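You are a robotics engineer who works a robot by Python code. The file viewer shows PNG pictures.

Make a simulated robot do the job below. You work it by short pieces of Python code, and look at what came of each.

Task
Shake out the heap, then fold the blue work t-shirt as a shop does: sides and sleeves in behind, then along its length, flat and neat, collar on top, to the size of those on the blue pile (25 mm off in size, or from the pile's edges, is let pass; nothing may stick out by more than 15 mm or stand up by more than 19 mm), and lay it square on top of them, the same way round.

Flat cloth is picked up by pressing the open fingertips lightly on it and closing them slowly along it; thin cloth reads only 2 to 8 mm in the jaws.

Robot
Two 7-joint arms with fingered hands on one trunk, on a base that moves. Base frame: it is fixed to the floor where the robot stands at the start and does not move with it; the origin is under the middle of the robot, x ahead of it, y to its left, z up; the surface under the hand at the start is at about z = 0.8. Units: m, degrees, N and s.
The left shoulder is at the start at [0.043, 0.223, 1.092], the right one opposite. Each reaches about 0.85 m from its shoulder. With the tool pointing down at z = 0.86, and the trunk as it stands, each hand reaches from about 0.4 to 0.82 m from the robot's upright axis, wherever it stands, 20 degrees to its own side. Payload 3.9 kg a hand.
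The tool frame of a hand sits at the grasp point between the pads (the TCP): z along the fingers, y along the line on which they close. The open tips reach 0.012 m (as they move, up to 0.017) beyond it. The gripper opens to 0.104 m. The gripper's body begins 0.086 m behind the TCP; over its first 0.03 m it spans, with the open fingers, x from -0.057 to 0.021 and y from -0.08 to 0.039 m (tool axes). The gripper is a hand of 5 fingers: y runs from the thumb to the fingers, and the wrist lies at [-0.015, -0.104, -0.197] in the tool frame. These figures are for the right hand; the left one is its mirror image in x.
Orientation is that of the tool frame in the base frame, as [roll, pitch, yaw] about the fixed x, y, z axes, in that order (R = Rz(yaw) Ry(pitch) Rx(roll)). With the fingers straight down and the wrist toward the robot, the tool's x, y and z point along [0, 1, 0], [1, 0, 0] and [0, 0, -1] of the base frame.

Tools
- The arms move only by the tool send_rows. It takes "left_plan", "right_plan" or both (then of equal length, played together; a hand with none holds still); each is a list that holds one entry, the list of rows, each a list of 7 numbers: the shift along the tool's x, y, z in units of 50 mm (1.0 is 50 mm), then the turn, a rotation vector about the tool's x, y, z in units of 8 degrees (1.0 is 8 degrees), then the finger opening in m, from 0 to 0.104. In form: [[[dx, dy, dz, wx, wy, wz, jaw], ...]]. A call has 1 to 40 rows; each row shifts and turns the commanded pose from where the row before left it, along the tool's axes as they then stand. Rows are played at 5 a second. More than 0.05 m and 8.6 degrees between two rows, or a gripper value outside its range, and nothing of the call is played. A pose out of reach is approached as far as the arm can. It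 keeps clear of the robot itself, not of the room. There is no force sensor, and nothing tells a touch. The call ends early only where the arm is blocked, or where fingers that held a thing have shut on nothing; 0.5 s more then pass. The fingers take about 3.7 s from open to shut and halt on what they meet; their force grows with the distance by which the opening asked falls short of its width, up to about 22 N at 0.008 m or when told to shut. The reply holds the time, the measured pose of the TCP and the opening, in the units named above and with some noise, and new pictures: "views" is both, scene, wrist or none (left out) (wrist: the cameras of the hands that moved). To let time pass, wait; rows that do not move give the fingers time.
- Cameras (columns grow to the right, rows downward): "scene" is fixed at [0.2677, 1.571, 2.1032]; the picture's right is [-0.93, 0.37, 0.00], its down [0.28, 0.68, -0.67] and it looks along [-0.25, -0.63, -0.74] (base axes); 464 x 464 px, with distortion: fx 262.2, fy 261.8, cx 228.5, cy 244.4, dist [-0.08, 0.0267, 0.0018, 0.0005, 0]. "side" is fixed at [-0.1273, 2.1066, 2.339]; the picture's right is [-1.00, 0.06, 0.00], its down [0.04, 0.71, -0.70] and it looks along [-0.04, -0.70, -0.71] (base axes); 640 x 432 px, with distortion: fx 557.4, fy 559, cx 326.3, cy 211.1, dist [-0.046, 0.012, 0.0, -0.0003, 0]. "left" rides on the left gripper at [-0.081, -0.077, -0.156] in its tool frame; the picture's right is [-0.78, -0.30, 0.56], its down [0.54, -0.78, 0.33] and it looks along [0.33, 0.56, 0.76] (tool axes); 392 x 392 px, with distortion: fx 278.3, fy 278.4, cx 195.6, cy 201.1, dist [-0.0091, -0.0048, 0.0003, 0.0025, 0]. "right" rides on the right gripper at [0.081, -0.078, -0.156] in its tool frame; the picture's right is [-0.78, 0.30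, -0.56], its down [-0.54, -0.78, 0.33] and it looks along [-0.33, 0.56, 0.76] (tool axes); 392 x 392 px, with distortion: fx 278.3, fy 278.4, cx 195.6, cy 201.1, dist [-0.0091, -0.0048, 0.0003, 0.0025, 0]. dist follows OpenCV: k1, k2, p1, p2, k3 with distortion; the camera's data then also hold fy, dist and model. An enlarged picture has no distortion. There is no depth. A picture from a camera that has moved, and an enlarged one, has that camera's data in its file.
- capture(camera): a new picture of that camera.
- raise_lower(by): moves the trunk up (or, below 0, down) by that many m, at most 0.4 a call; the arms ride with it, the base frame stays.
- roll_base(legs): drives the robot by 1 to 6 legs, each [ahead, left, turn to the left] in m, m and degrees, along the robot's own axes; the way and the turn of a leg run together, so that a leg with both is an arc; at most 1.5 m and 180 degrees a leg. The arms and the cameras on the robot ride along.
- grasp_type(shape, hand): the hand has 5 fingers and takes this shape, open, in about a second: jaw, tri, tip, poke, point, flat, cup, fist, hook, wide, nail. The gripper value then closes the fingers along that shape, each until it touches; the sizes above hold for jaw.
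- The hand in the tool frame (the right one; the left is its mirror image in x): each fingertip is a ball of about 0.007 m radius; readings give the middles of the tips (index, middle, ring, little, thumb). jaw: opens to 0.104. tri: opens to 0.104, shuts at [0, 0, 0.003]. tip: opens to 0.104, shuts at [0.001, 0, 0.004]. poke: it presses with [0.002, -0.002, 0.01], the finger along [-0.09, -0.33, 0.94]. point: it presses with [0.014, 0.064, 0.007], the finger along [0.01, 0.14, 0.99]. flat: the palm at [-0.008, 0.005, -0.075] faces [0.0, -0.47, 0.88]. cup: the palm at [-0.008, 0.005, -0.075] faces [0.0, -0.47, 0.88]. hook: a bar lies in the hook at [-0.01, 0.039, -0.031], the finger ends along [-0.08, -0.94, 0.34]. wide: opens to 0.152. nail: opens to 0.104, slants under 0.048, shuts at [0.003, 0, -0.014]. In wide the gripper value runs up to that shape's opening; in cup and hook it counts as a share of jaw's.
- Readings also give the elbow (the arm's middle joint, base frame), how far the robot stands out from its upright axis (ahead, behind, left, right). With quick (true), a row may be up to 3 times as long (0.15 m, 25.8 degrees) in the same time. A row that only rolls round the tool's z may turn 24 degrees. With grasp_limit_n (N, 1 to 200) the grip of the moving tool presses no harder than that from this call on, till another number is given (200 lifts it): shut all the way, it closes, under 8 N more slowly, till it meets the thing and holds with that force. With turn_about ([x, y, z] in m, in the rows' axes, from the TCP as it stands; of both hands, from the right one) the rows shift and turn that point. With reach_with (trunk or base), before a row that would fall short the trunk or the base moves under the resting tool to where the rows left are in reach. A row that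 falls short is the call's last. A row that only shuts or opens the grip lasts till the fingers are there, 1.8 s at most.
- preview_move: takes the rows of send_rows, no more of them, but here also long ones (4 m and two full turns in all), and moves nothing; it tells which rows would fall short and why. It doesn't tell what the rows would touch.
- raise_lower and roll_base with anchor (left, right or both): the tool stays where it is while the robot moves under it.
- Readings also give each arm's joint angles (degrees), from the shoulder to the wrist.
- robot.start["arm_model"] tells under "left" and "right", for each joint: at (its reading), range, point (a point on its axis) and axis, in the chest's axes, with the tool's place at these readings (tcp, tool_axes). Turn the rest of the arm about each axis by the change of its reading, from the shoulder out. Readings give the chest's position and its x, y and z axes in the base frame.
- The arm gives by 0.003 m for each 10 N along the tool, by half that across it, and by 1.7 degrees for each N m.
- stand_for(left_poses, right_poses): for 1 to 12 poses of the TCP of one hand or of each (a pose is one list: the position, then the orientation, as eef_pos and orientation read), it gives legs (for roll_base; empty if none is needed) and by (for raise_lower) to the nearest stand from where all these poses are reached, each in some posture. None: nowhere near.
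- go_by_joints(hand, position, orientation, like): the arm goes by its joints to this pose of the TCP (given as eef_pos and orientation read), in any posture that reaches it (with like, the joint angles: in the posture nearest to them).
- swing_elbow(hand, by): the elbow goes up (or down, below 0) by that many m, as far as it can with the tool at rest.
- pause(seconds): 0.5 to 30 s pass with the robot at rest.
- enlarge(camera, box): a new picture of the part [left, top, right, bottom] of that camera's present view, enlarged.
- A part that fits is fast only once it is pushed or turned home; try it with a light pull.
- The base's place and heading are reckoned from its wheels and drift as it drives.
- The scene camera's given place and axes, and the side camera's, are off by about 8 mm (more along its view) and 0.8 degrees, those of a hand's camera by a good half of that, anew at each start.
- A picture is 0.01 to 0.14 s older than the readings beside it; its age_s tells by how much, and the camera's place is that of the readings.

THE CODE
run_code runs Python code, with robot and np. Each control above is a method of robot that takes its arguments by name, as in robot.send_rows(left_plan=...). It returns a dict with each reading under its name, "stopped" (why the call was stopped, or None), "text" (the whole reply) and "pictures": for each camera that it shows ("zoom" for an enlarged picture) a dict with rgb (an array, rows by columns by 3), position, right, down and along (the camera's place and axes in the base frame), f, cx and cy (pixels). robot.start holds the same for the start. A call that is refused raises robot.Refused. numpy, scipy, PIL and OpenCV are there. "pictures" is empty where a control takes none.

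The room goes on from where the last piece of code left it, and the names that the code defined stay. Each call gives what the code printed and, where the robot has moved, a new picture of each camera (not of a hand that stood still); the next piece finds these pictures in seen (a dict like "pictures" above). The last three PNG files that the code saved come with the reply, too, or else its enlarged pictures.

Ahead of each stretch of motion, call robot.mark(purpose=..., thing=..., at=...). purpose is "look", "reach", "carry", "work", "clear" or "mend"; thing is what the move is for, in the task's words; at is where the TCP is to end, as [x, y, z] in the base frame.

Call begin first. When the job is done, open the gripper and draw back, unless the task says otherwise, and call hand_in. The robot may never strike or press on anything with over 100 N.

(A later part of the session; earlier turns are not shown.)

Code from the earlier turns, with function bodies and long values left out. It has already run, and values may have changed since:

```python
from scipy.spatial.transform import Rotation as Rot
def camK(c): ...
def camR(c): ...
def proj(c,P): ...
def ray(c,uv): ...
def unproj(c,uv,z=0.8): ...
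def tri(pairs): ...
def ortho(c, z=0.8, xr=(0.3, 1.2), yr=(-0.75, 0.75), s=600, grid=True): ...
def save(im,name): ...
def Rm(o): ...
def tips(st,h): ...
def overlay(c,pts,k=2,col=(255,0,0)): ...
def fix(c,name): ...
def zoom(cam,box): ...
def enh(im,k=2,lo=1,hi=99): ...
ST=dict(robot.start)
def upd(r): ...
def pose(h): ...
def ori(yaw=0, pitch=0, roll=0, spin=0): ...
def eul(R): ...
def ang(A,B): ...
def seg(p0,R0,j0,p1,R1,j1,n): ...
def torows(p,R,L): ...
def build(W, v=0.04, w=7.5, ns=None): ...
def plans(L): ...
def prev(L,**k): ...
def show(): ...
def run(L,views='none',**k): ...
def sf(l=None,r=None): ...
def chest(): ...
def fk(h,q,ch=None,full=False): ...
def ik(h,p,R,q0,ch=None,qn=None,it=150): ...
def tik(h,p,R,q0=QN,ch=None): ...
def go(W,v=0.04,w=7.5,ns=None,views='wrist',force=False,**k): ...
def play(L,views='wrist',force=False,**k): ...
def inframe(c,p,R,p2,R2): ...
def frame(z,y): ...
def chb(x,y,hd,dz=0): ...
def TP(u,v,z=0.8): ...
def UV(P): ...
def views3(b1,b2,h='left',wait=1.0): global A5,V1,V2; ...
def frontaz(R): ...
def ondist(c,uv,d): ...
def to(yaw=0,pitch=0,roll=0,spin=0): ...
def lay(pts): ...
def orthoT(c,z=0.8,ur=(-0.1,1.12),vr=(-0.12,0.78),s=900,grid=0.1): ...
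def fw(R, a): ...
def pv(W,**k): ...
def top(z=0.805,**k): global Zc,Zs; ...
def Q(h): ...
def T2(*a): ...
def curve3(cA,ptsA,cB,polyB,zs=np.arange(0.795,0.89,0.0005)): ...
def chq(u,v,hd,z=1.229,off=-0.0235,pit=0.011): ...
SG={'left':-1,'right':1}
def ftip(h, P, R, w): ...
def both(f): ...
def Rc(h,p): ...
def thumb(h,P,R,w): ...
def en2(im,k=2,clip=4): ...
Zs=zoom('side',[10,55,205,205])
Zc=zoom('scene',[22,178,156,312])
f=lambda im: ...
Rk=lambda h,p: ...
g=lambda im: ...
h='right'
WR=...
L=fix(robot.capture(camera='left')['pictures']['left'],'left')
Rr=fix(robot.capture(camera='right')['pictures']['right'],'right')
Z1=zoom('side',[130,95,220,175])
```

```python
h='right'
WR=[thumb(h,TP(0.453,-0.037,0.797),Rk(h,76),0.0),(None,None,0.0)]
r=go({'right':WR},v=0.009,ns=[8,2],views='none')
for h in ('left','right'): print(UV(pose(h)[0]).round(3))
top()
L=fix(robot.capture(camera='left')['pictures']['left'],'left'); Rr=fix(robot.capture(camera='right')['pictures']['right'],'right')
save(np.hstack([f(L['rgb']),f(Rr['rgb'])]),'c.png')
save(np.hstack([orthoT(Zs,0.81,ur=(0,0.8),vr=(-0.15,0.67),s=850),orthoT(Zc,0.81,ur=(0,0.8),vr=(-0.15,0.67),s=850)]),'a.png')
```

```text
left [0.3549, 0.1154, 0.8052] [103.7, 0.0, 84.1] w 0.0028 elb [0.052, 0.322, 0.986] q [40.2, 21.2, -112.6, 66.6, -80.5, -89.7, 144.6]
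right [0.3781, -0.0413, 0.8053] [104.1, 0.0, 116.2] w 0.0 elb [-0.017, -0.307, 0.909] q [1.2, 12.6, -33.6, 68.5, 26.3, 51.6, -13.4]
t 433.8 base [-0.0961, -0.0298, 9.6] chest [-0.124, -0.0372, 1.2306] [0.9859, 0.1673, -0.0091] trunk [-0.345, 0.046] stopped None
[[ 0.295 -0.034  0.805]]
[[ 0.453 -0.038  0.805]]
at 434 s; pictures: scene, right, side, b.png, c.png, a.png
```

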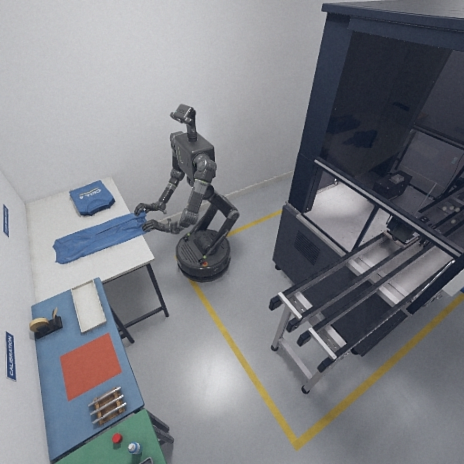

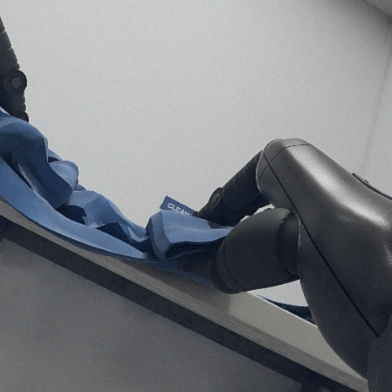

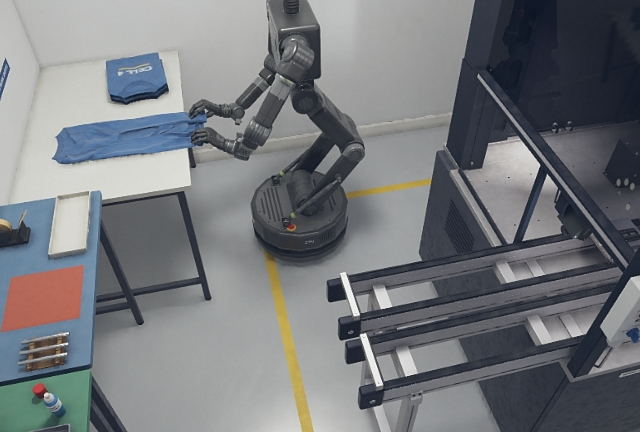

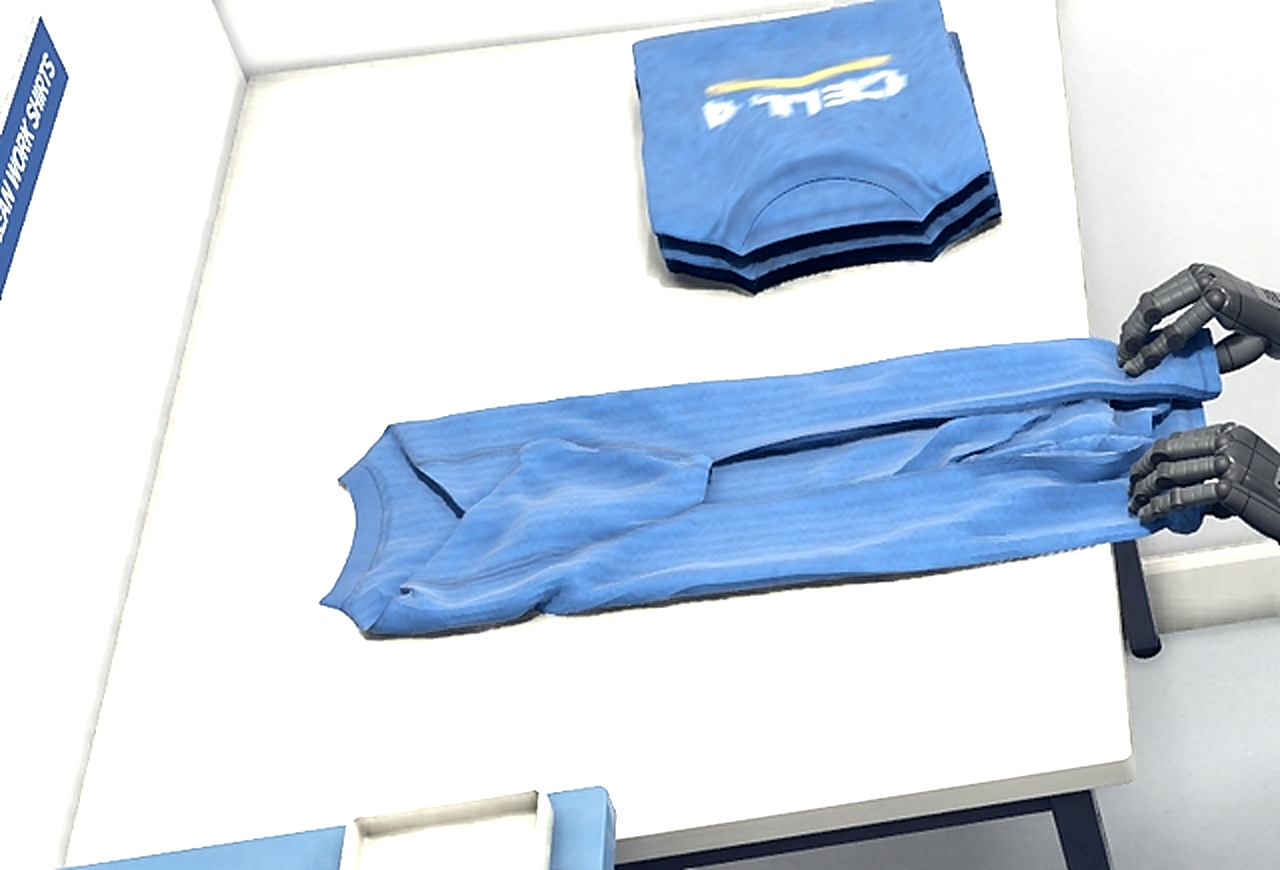

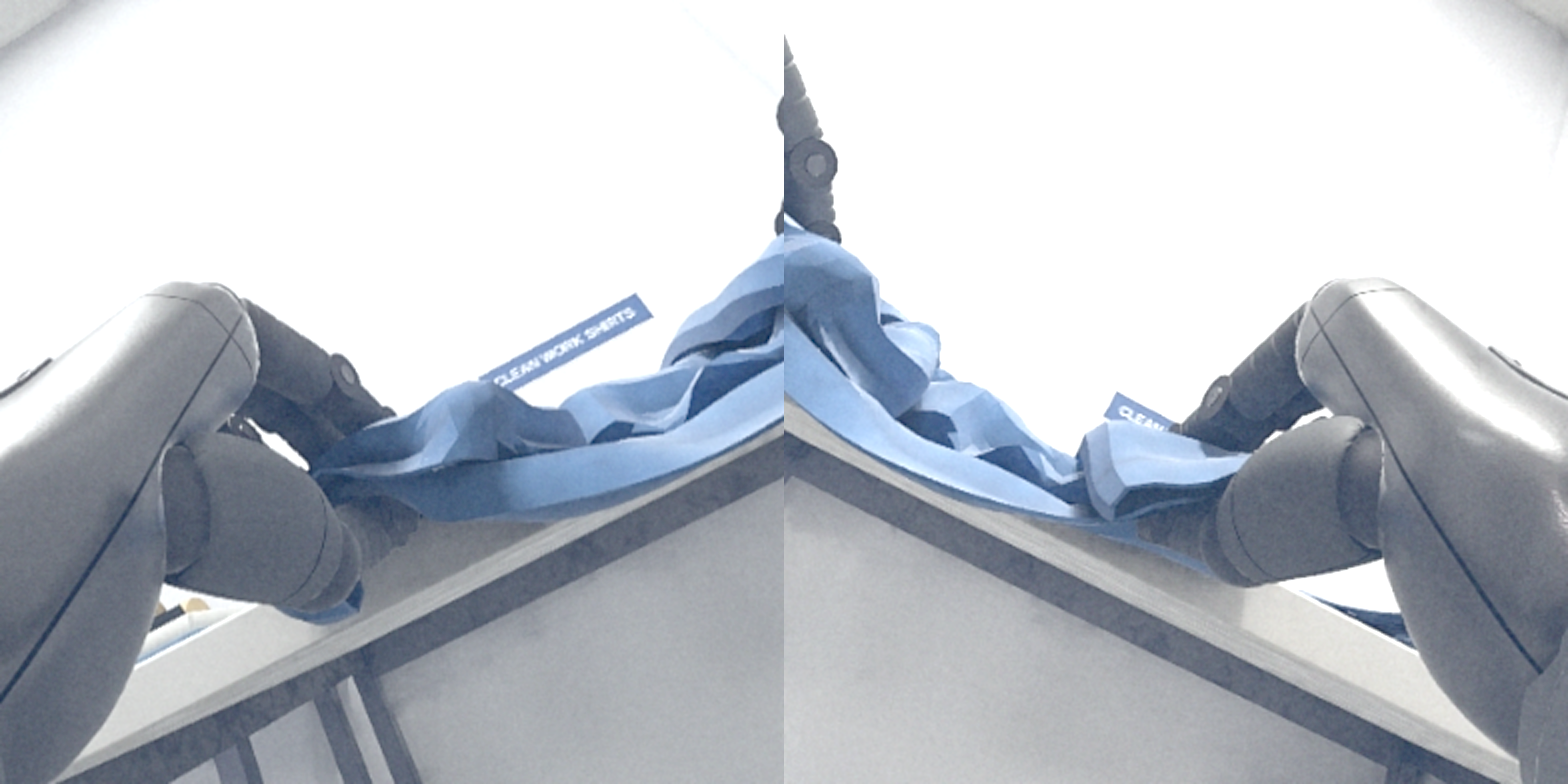

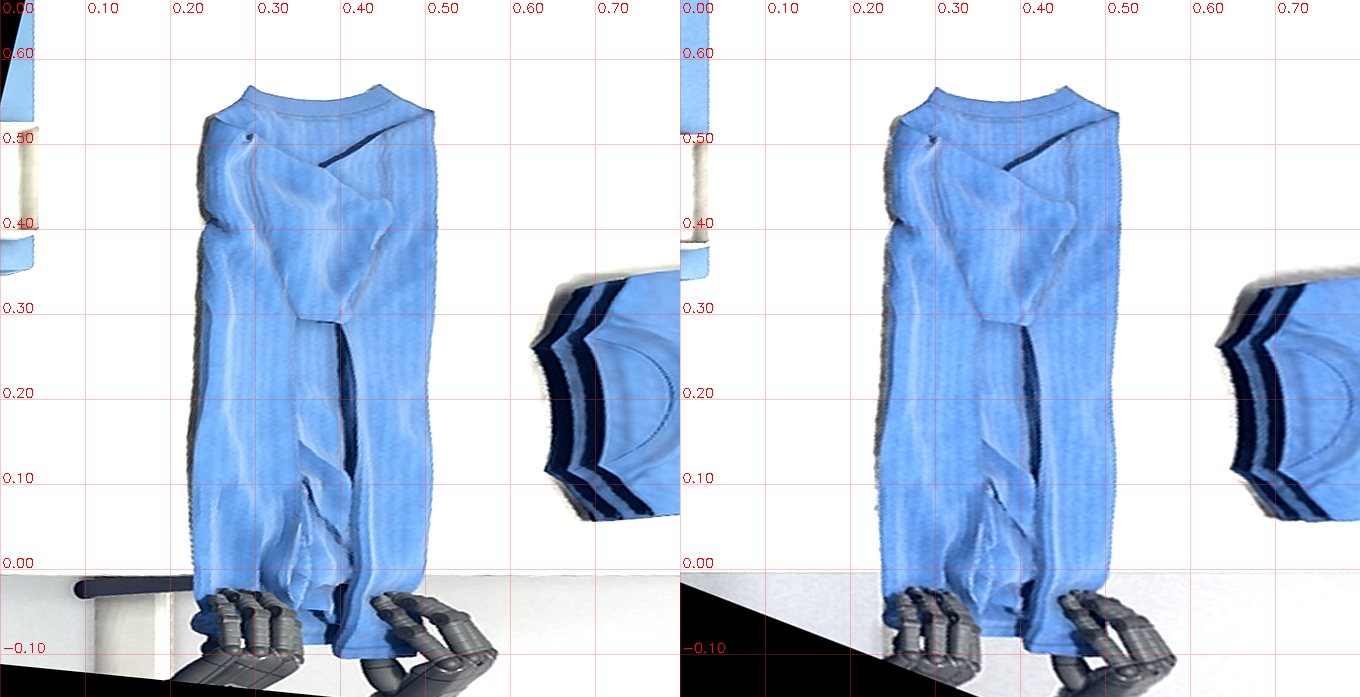

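```python
def Rt(h,p,t=16): return to(0,p)@Rot.from_euler('y',t*SG[h],degrees=True).as_matrix()
UH={'left':0.297,'right':0.459}
for h in ('left','right'):
    q=np.array(ST[h+'_joint angles'])
    for v,z,p in ((-0.08,0.825,70),(-0.12,0.845,62),(-0.10,0.92,45),(-0.045,1.0,15)):
        q=tik(h,TP(UH[h],v,z),Rt(h,p),q)
    ch=chq(0.362,-0.175,-0.5)
    for v,z,p in ((0.285,1.0,0),(0.30,0.98,-25),(0.35,0.92,-40),(0.373,0.85,-45),(0.373,0.85,-60)):
        q=tik(h,TP(UH[h]+0.005,v,z),Rt(h,p),q,ch)
pv(both(lambda h:[(TP(UH[h],-0.12,0.84),Rt(h,62),0.0),(TP(UH[h],-0.10,0.92),Rt(h,42),0.0),(TP(UH[h],-0.045,1.0),Rt(h,12),0.0)]),v=0.02)
```

```text
left [0.31 0.11 0.82] [  40.   28. -113.   85.  -77.  -90.  137.] err 0.0 0.0 elb [0.04 0.35 1.  ]
left [0.27 0.1  0.84] [  40.   33. -114.  101.  -73.  -90.  129.] err 0.0 0.0 elb [0.02 0.38 1.01]
left [0.29 0.1  0.92] [  53.   41. -108.  125.  -45.  -82.  115.] err 0.0 0.0 elb [0.04 0.42 1.07]
left [0.34 0.11 1.  ] [ 77.  44. -91. 126.  23. -71.  98.] err 0.0 0.0 elb [0.08 0.44 1.17]
left [0.67 0.16 1.  ] [ 81.  41. -88. 119.  47. -70.  90.] err 0.0 0.0 elb [0.42 0.49 1.19]
left [0.68 0.17 0.98] [ 80.  34. -81.  96.  76. -76.  70.] err 0.0 0.0 elb [0.45 0.46 1.18]
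left [0.73 0.18 0.92] [ 75.  20. -80.  61.  86. -80.  50.] err 0.0 0.0 elb [0.49 0.39 1.15]
left [0.76 0.18 0.85] [ 71.   5. -79.  29.  88. -79.  31.] err 0.0 0.0 elb [0.51 0.31 1.13]
left [0.76 0.18 0.85] [ 72.  -1. -78.  13.  91. -91.  26.] err 0.036 2.3 elb [0.52 0.27 1.13]
right [ 0.34 -0.05  0.82] [-10.  15. -30.  86.  31.  41. -17.] err 0.0 0.0 elb [-0.07 -0.33  0.91]
right [ 0.3  -0.06  0.84] [-21.  14. -24. 102.  34.  26. -23.] err 0.0 0.0 elb [-0.13 -0.34  0.93]
right [ 0.32 -0.06  0.92] [-22.  -7.  -8. 126.  18. -23. -16.] err 0.0 0.0 elb [-0.16 -0.23  0.92]
right [ 0.37 -0.05  1.  ] [ 15. -18.  -3. 127.  -2. -90.   1.] err 0.0 0.0 elb [ 0.03 -0.14  0.93]
right [0.7  0.01 1.  ] [  26.  -18.    1.  120.   -5. -108.    3.] err 0.0 0.0 elb [ 0.41 -0.07  0.96]
right [0.71 0.01 0.98] [  41.  -22.   14.   97.  -17. -114.   -1.] err 0.034 7.1 elb [ 0.47 -0.04  1.01]
right [0.76 0.02 0.92] [  53.  -18.   20.   61.  -15. -112.    5.] err 0.0 0.0 elb [ 0.52 -0.06  1.05]
right [0.78 0.02 0.85] [ 61. -11.  23.  30. -13. -95.   9.] err 0.0 0.0 elb [ 0.56 -0.09  1.09]
right [0.78 0.02 0.85] [ 68.  -8.  25.  13. -11. -98.  14.] err 0.035 2.5 elb [ 0.58 -0.11  1.12]
['every row is in reach']
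at 434 s; pictures: scene, side
```

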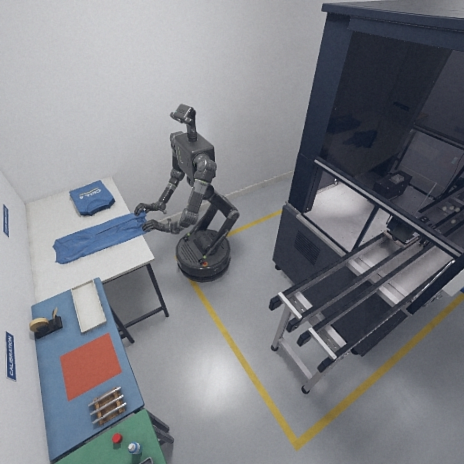

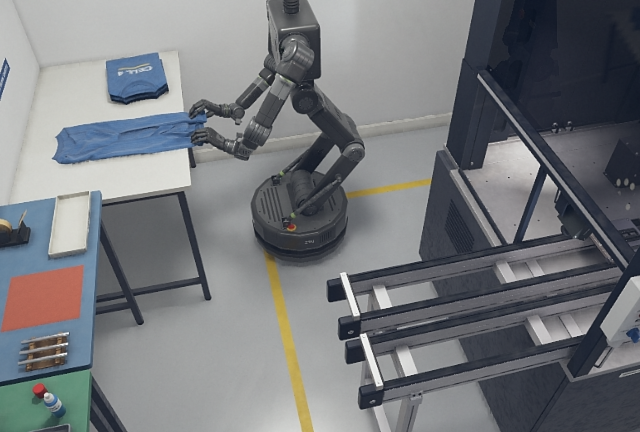

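```python
robot.mark(purpose='work',thing='blue work t-shirt (fold along its length)',at=list(map(float,TP(0.46,0.373,0.85))))
r=go(both(lambda h:[(TP(UH[h],-0.06,0.822),Rt(h,72),0.0),(TP(UH[h],-0.12,0.845),Rt(h,62),0.0),(TP(UH[h],-0.10,0.92),Rt(h,42),0.0),(TP(UH[h],-0.045,1.0),Rt(h,12),0.0)]),v=0.02,views='none')
top()
L=fix(robot.capture(camera='left')['pictures']['left'],'left'); Rr=fix(robot.capture(camera='right')['pictures']['right'],'right')
save(np.hstack([f(L['rgb']),f(Rr['rgb'])]),'c.png')
save(np.hstack([orthoT(Zs,0.81,ur=(0,0.8),vr=(-0.15,0.67),s=850),orthoT(Zc,0.81,ur=(0,0.8),vr=(-0.15,0.67),s=850)]),'a.png')
```

```text
left [0.3446, 0.1126, 0.9996] [167.8, 16.0, 96.6] w 0.0 elb [0.084, 0.438, 1.175] q [77.5, 43.6, -90.0, 125.4, 28.2, -70.1, 96.2]
right [0.3745, -0.0463, 1.0004] [167.5, -15.4, 103.7] w 0.0 elb [0.096, -0.275, 0.937] q [22.2, 9.7, -18.9, 126.0, 11.4, -91.4, 31.1]
t 439.2 base [-0.0962, -0.0298, 9.6] chest [-0.1231, -0.0366, 1.2308] [0.9859, 0.1673, -0.0099] trunk [-0.345, 0.046] stopped None
at 439 s; pictures: scene, right, left, side, b.png, c.png, a.png
```

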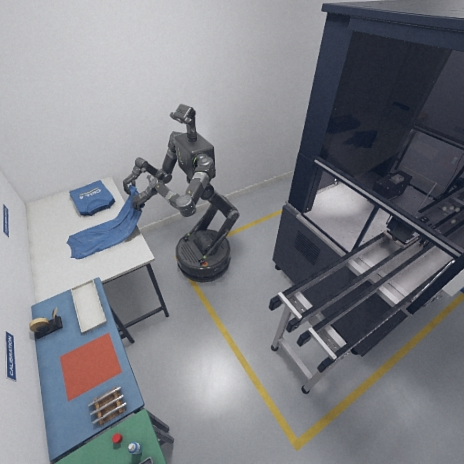

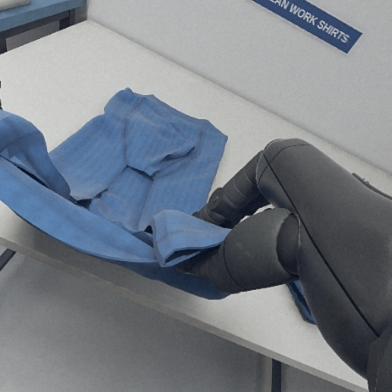

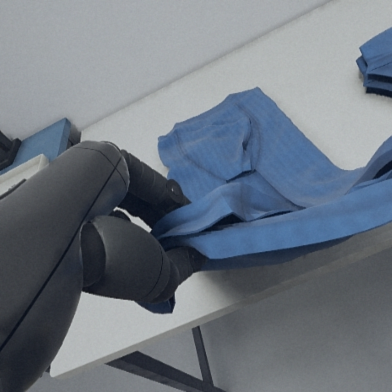

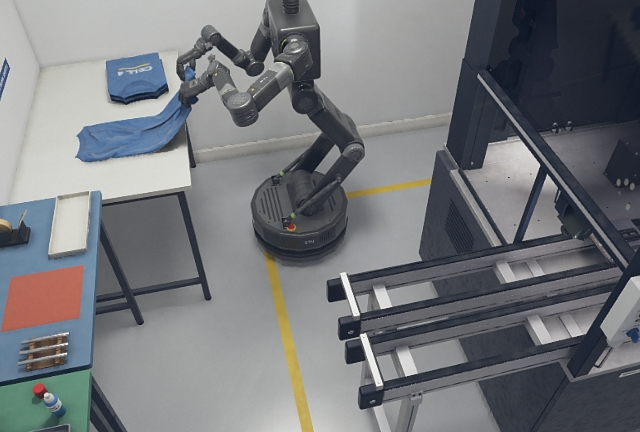

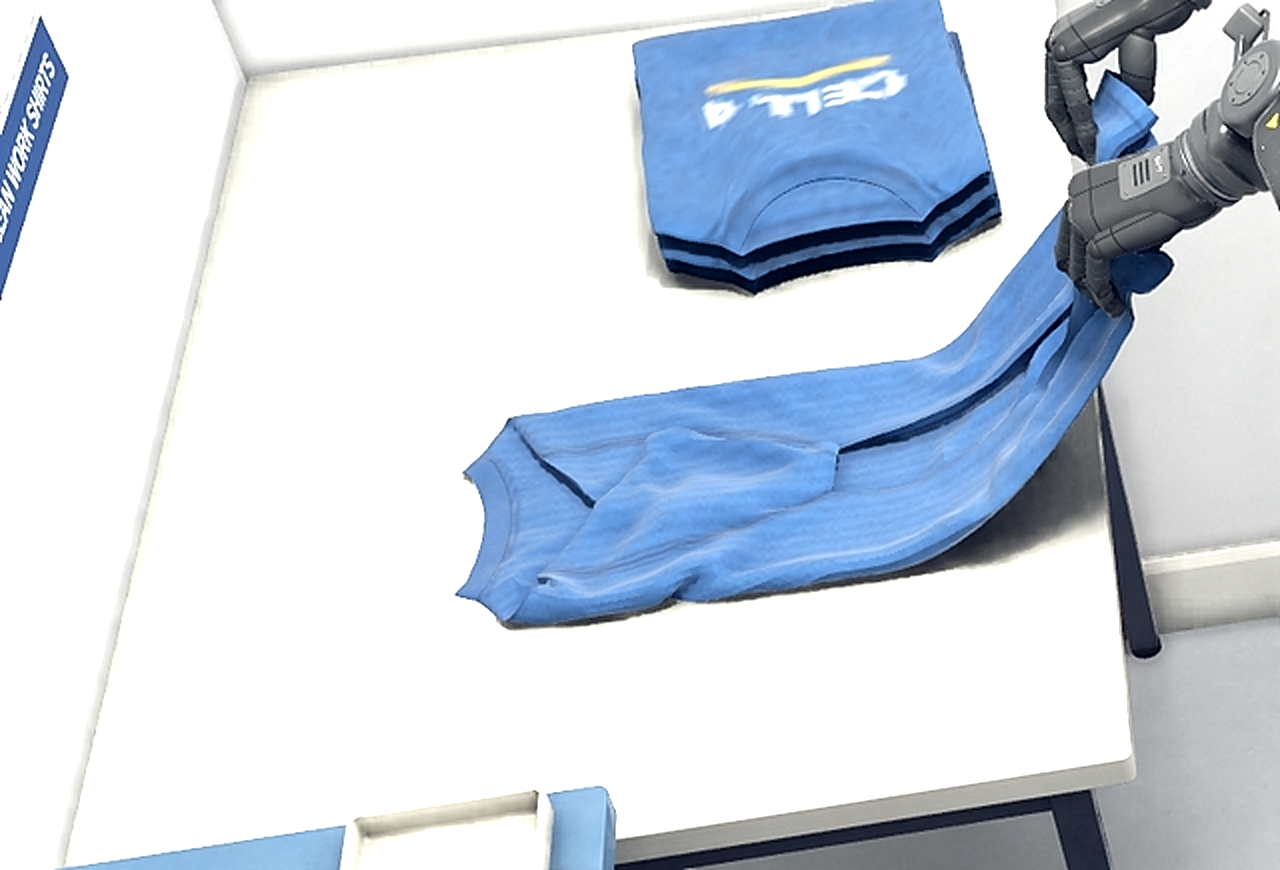

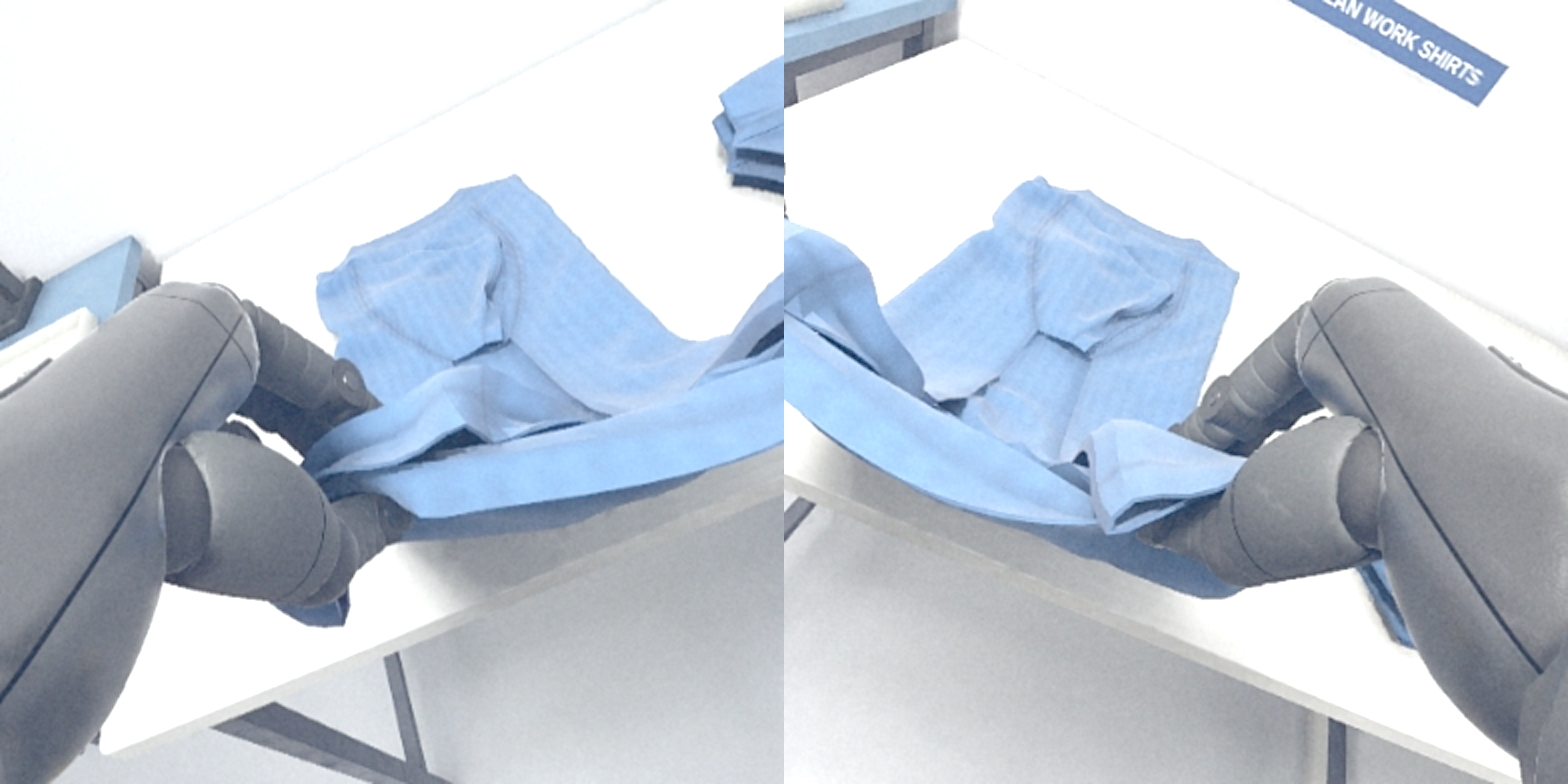

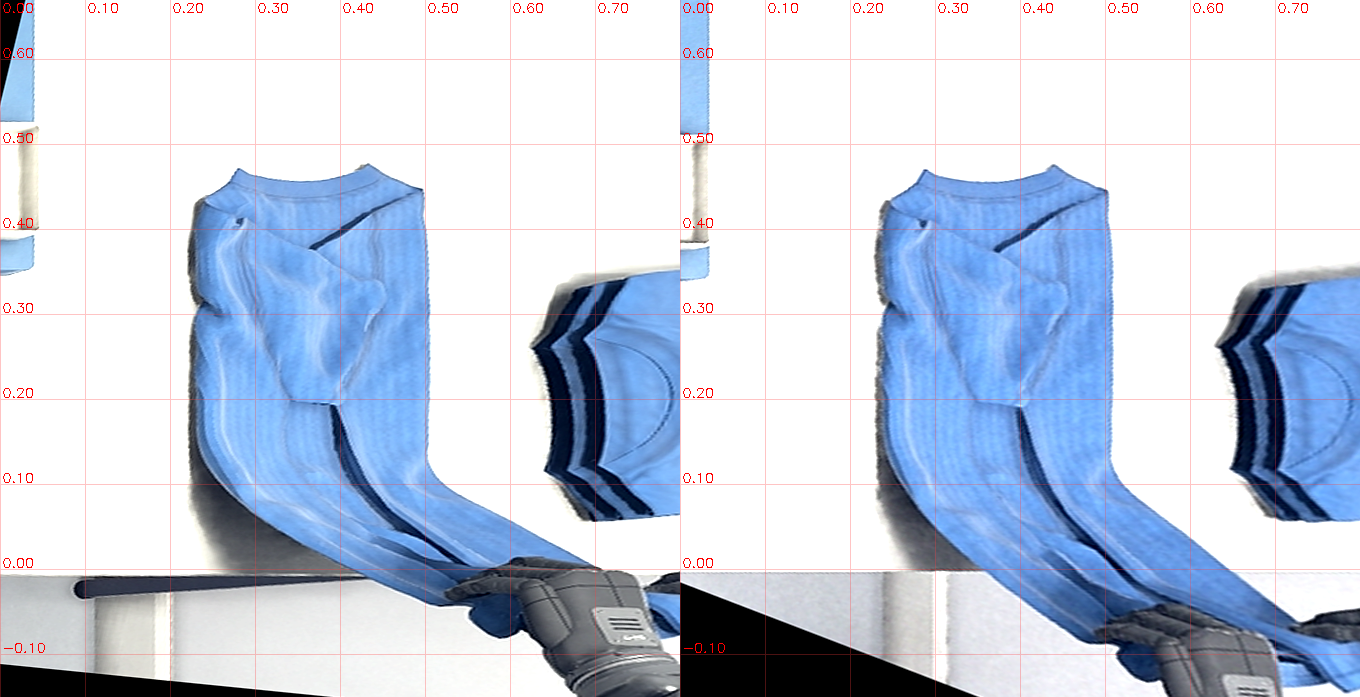

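```python
UH={'left':0.297,'right':0.453}
r=go(both(lambda h:[(TP(UH[h]-0.002,-0.045+0.002*SG[h],0.988),Rt(h,-4),0.0)]),v=0.02,views='none')
r=upd(robot.roll_base(legs=[[0.33,0,0]])); show()
for h in ('left','right'): print(UV(pose(h)[0]).round(3))
print(UV(np.array([*ST['robot x, y, heading'][:2],0])))
top()
L=fix(robot.capture(camera='left')['pictures']['left'],'left'); Rr=fix(robot.capture(camera='right')['pictures']['right'],'right')
save(np.hstack([f(L['rgb']),f(Rr['rgb'])]),'c.png')
save(np.hstack([orthoT(Zs,0.81,ur=(0,0.8),vr=(-0.15,0.67),s=850),orthoT(Zc,0.81,ur=(0,0.8),vr=(-0.15,0.67),s=850)]),'a.png')
```

```text
left [0.3414, 0.1135, 0.9878] [-176.2, 15.9, 101.0] w 0.0 elb [0.095, 0.432, 1.189] q [81.1, 41.7, -88.5, 117.1, 50.5, -68.7, 87.7]
right [0.3726, -0.0405, 0.988] [-175.7, -16.3, 99.0] w 0.0 elb [0.1479, -0.287, 0.97] q [32.8, 13.5, -23.2, 116.4, 24.3, -102.3, 40.9]
t 441.1 base [-0.0962, -0.0298, 9.6] chest [-0.1225, -0.0366, 1.2305] [0.9858, 0.1673, -0.0104] trunk [-0.345, 0.046] stopped None
left [0.6614, 0.1642, 0.9873] [-176.1, 15.9, 101.1] w 0.0 elb [0.414, 0.482, 1.189] q [81.1, 41.6, -88.5, 117.0, 50.6, -68.8, 87.7]
right [0.6926, 0.0109, 0.9875] [-175.7, -16.3, 99.0] w 0.0 elb [0.467, -0.236, 0.97] q [32.8, 13.4, -23.2, 116.3, 24.3, -102.3, 40.9]
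t 444.0 base [0.2245, 0.016, 9.7] chest [0.1974, 0.0144, 1.2306] [0.9858, 0.1677, -0.0112] trunk [-0.345, 0.047] stopped None
[[0.301 0.277 0.987]]
[[0.457 0.28  0.988]]
[[ 0.37004  -0.179412  0.      ]]
at 445 s; pictures: scene, right, left, side, b.png, c.png, a.png
```

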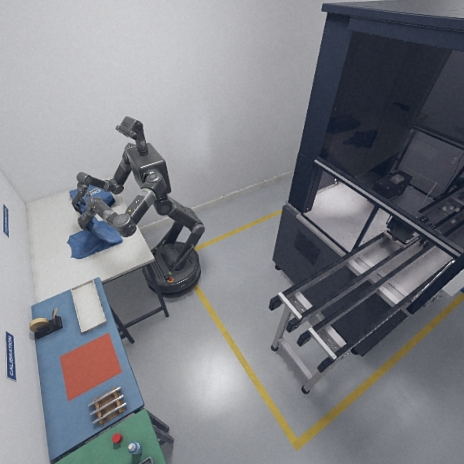

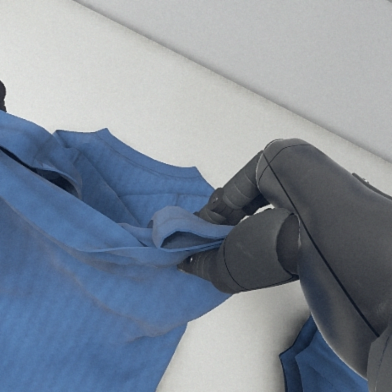

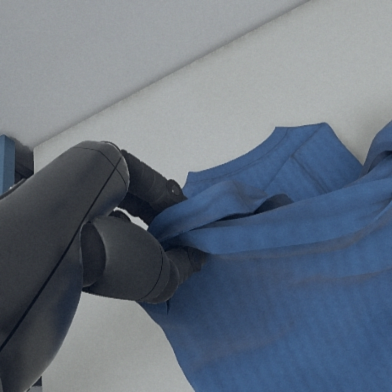

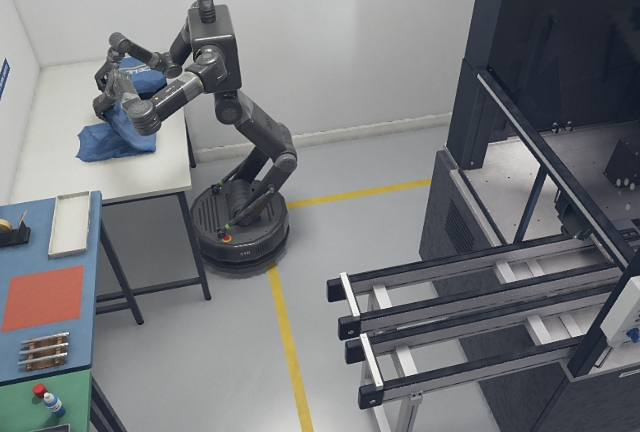

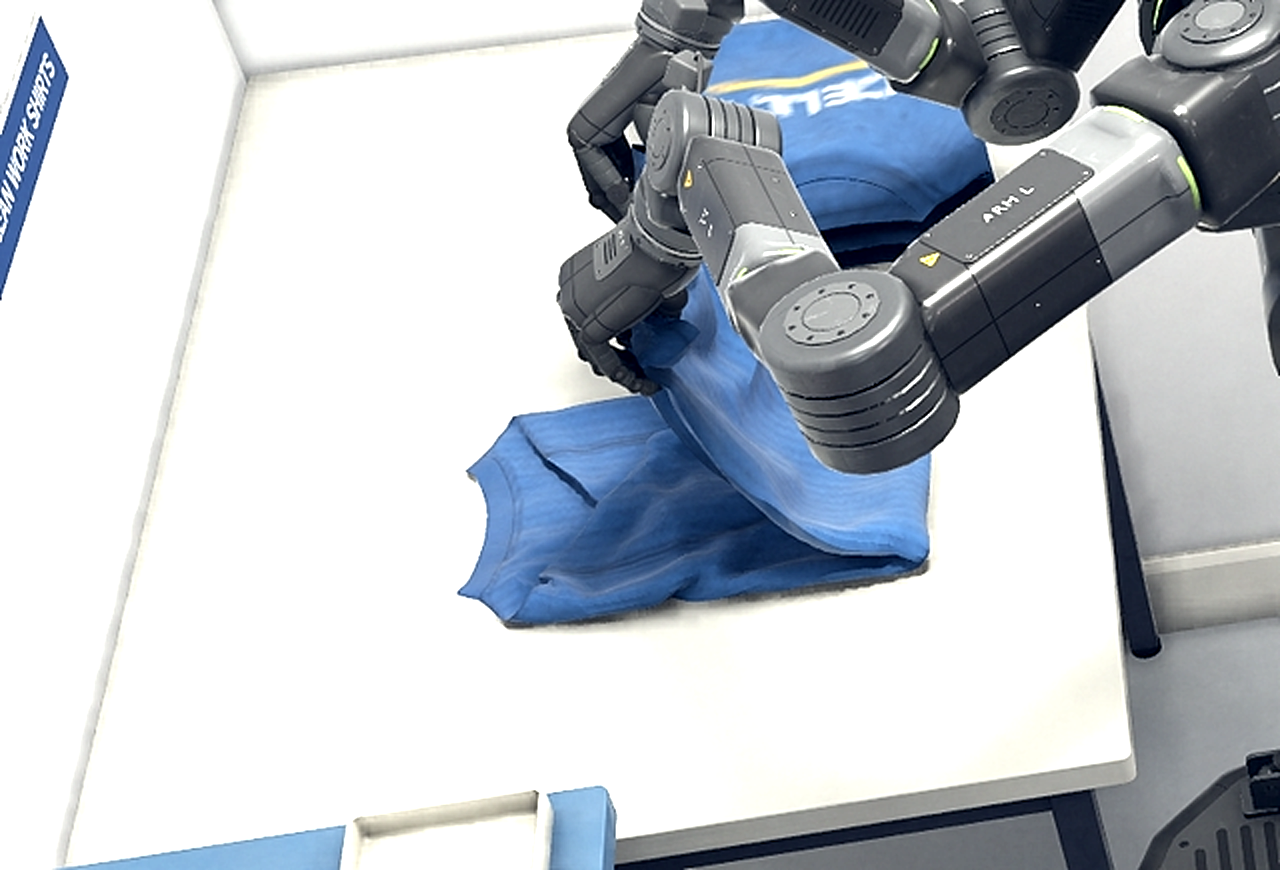

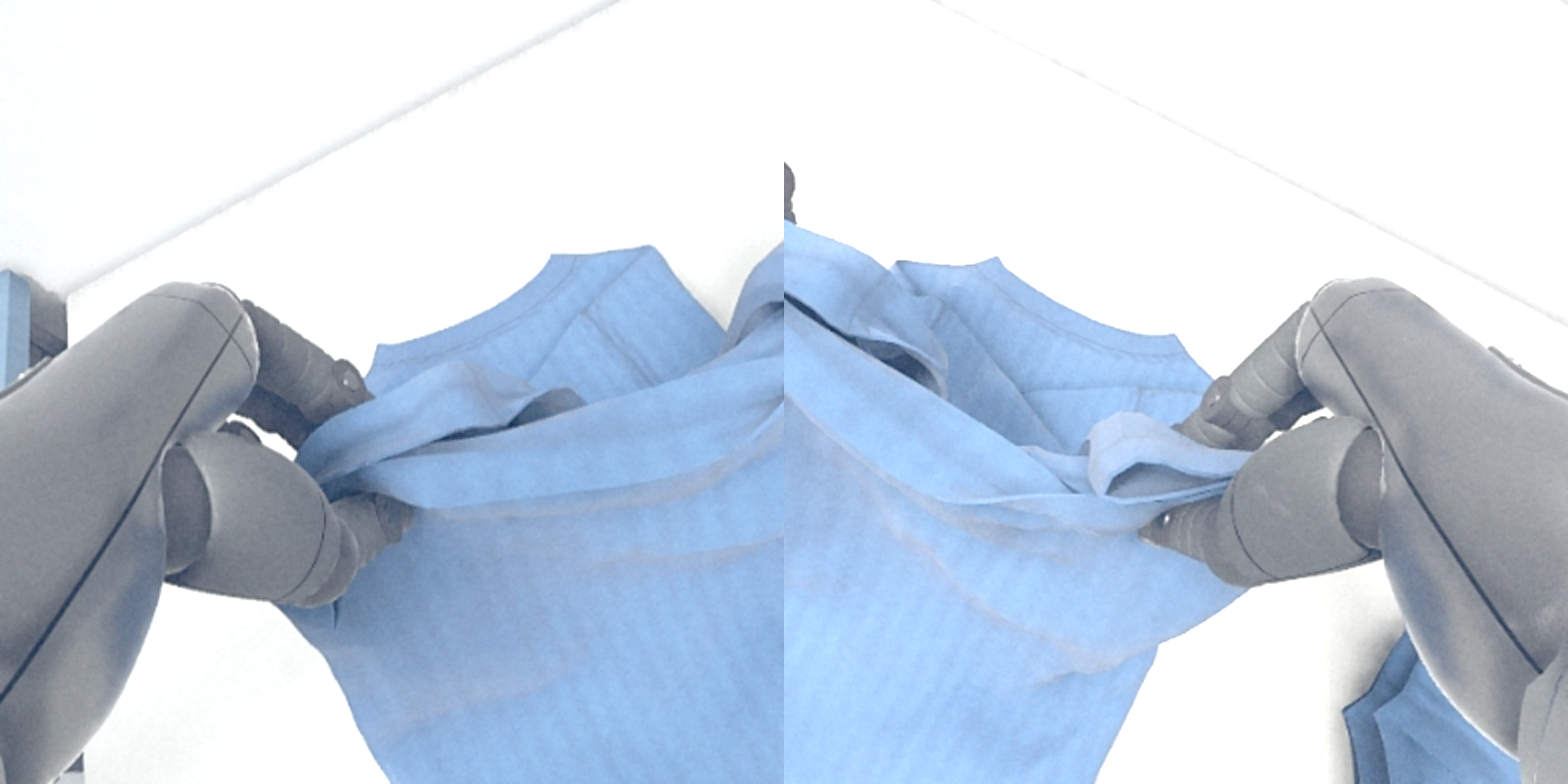

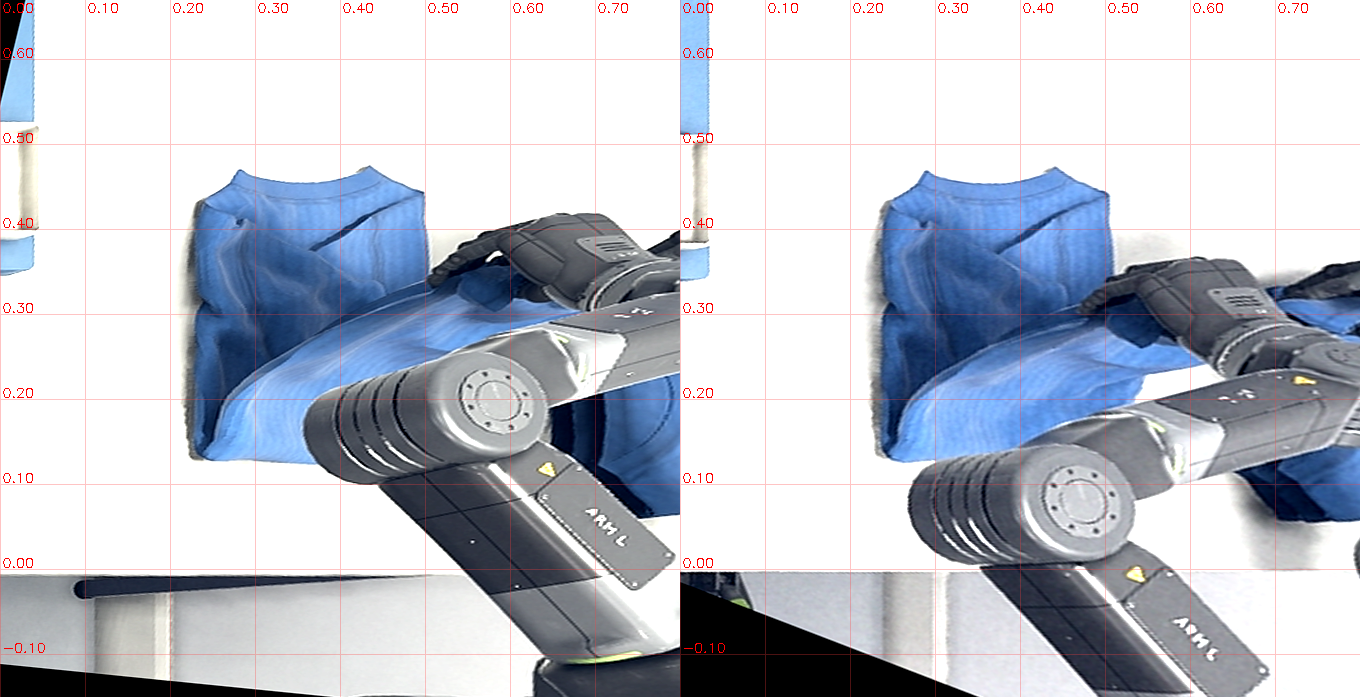

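```python
UH={'left':0.297,'right':0.452}
W=both(lambda h:[(TP(UH[h]+0.002,0.313+0.002*SG[h],0.945),Rt(h,-16),0.0),(TP(UH[h],0.343+0.002*SG[h],0.895),Rt(h,-29),0.0),(TP(UH[h],0.358+0.002*SG[h],0.86),Rt(h,-37),0.0),(TP(UH[h],0.362+0.002*SG[h],0.843),Rt(h,-40),0.0)])
r=go(W,v=0.015,views='none')
top()
L=fix(robot.capture(camera='left')['pictures']['left'],'left'); Rr=fix(robot.capture(camera='right')['pictures']['right'],'right')
save(np.hstack([f(L['rgb']),f(Rr['rgb'])]),'c.png')
save(np.hstack([orthoT(Zs,0.82,ur=(0.1,0.7),vr=(0,0.55),s=1150),orthoT(Zc,0.82,ur=(0.1,0.7),vr=(0,0.55),s=1150)]),'a.png')
```

```text
left [0.7419, 0.183, 0.8439] [-138.9, 12.0, 110.6] w 0.0 elb [0.488, 0.353, 1.128] q [71.6, 14.4, -85.7, 46.2, 88.9, -71.9, 39.9]
right [0.7734, 0.0313, 0.8439] [-138.8, -12.2, 89.7] w 0.0 elb [0.553, -0.171, 1.064] q [57.2, 5.4, -37.6, 42.6, 46.1, -88.8, 29.5]
t 448.3 base [0.2245, 0.016, 9.6] chest [0.1982, 0.0142, 1.2307] [0.9858, 0.1675, -0.0117] trunk [-0.345, 0.047] stopped None
at 448 s; pictures: scene, right, left, side, b.png, c.png, a.png
```

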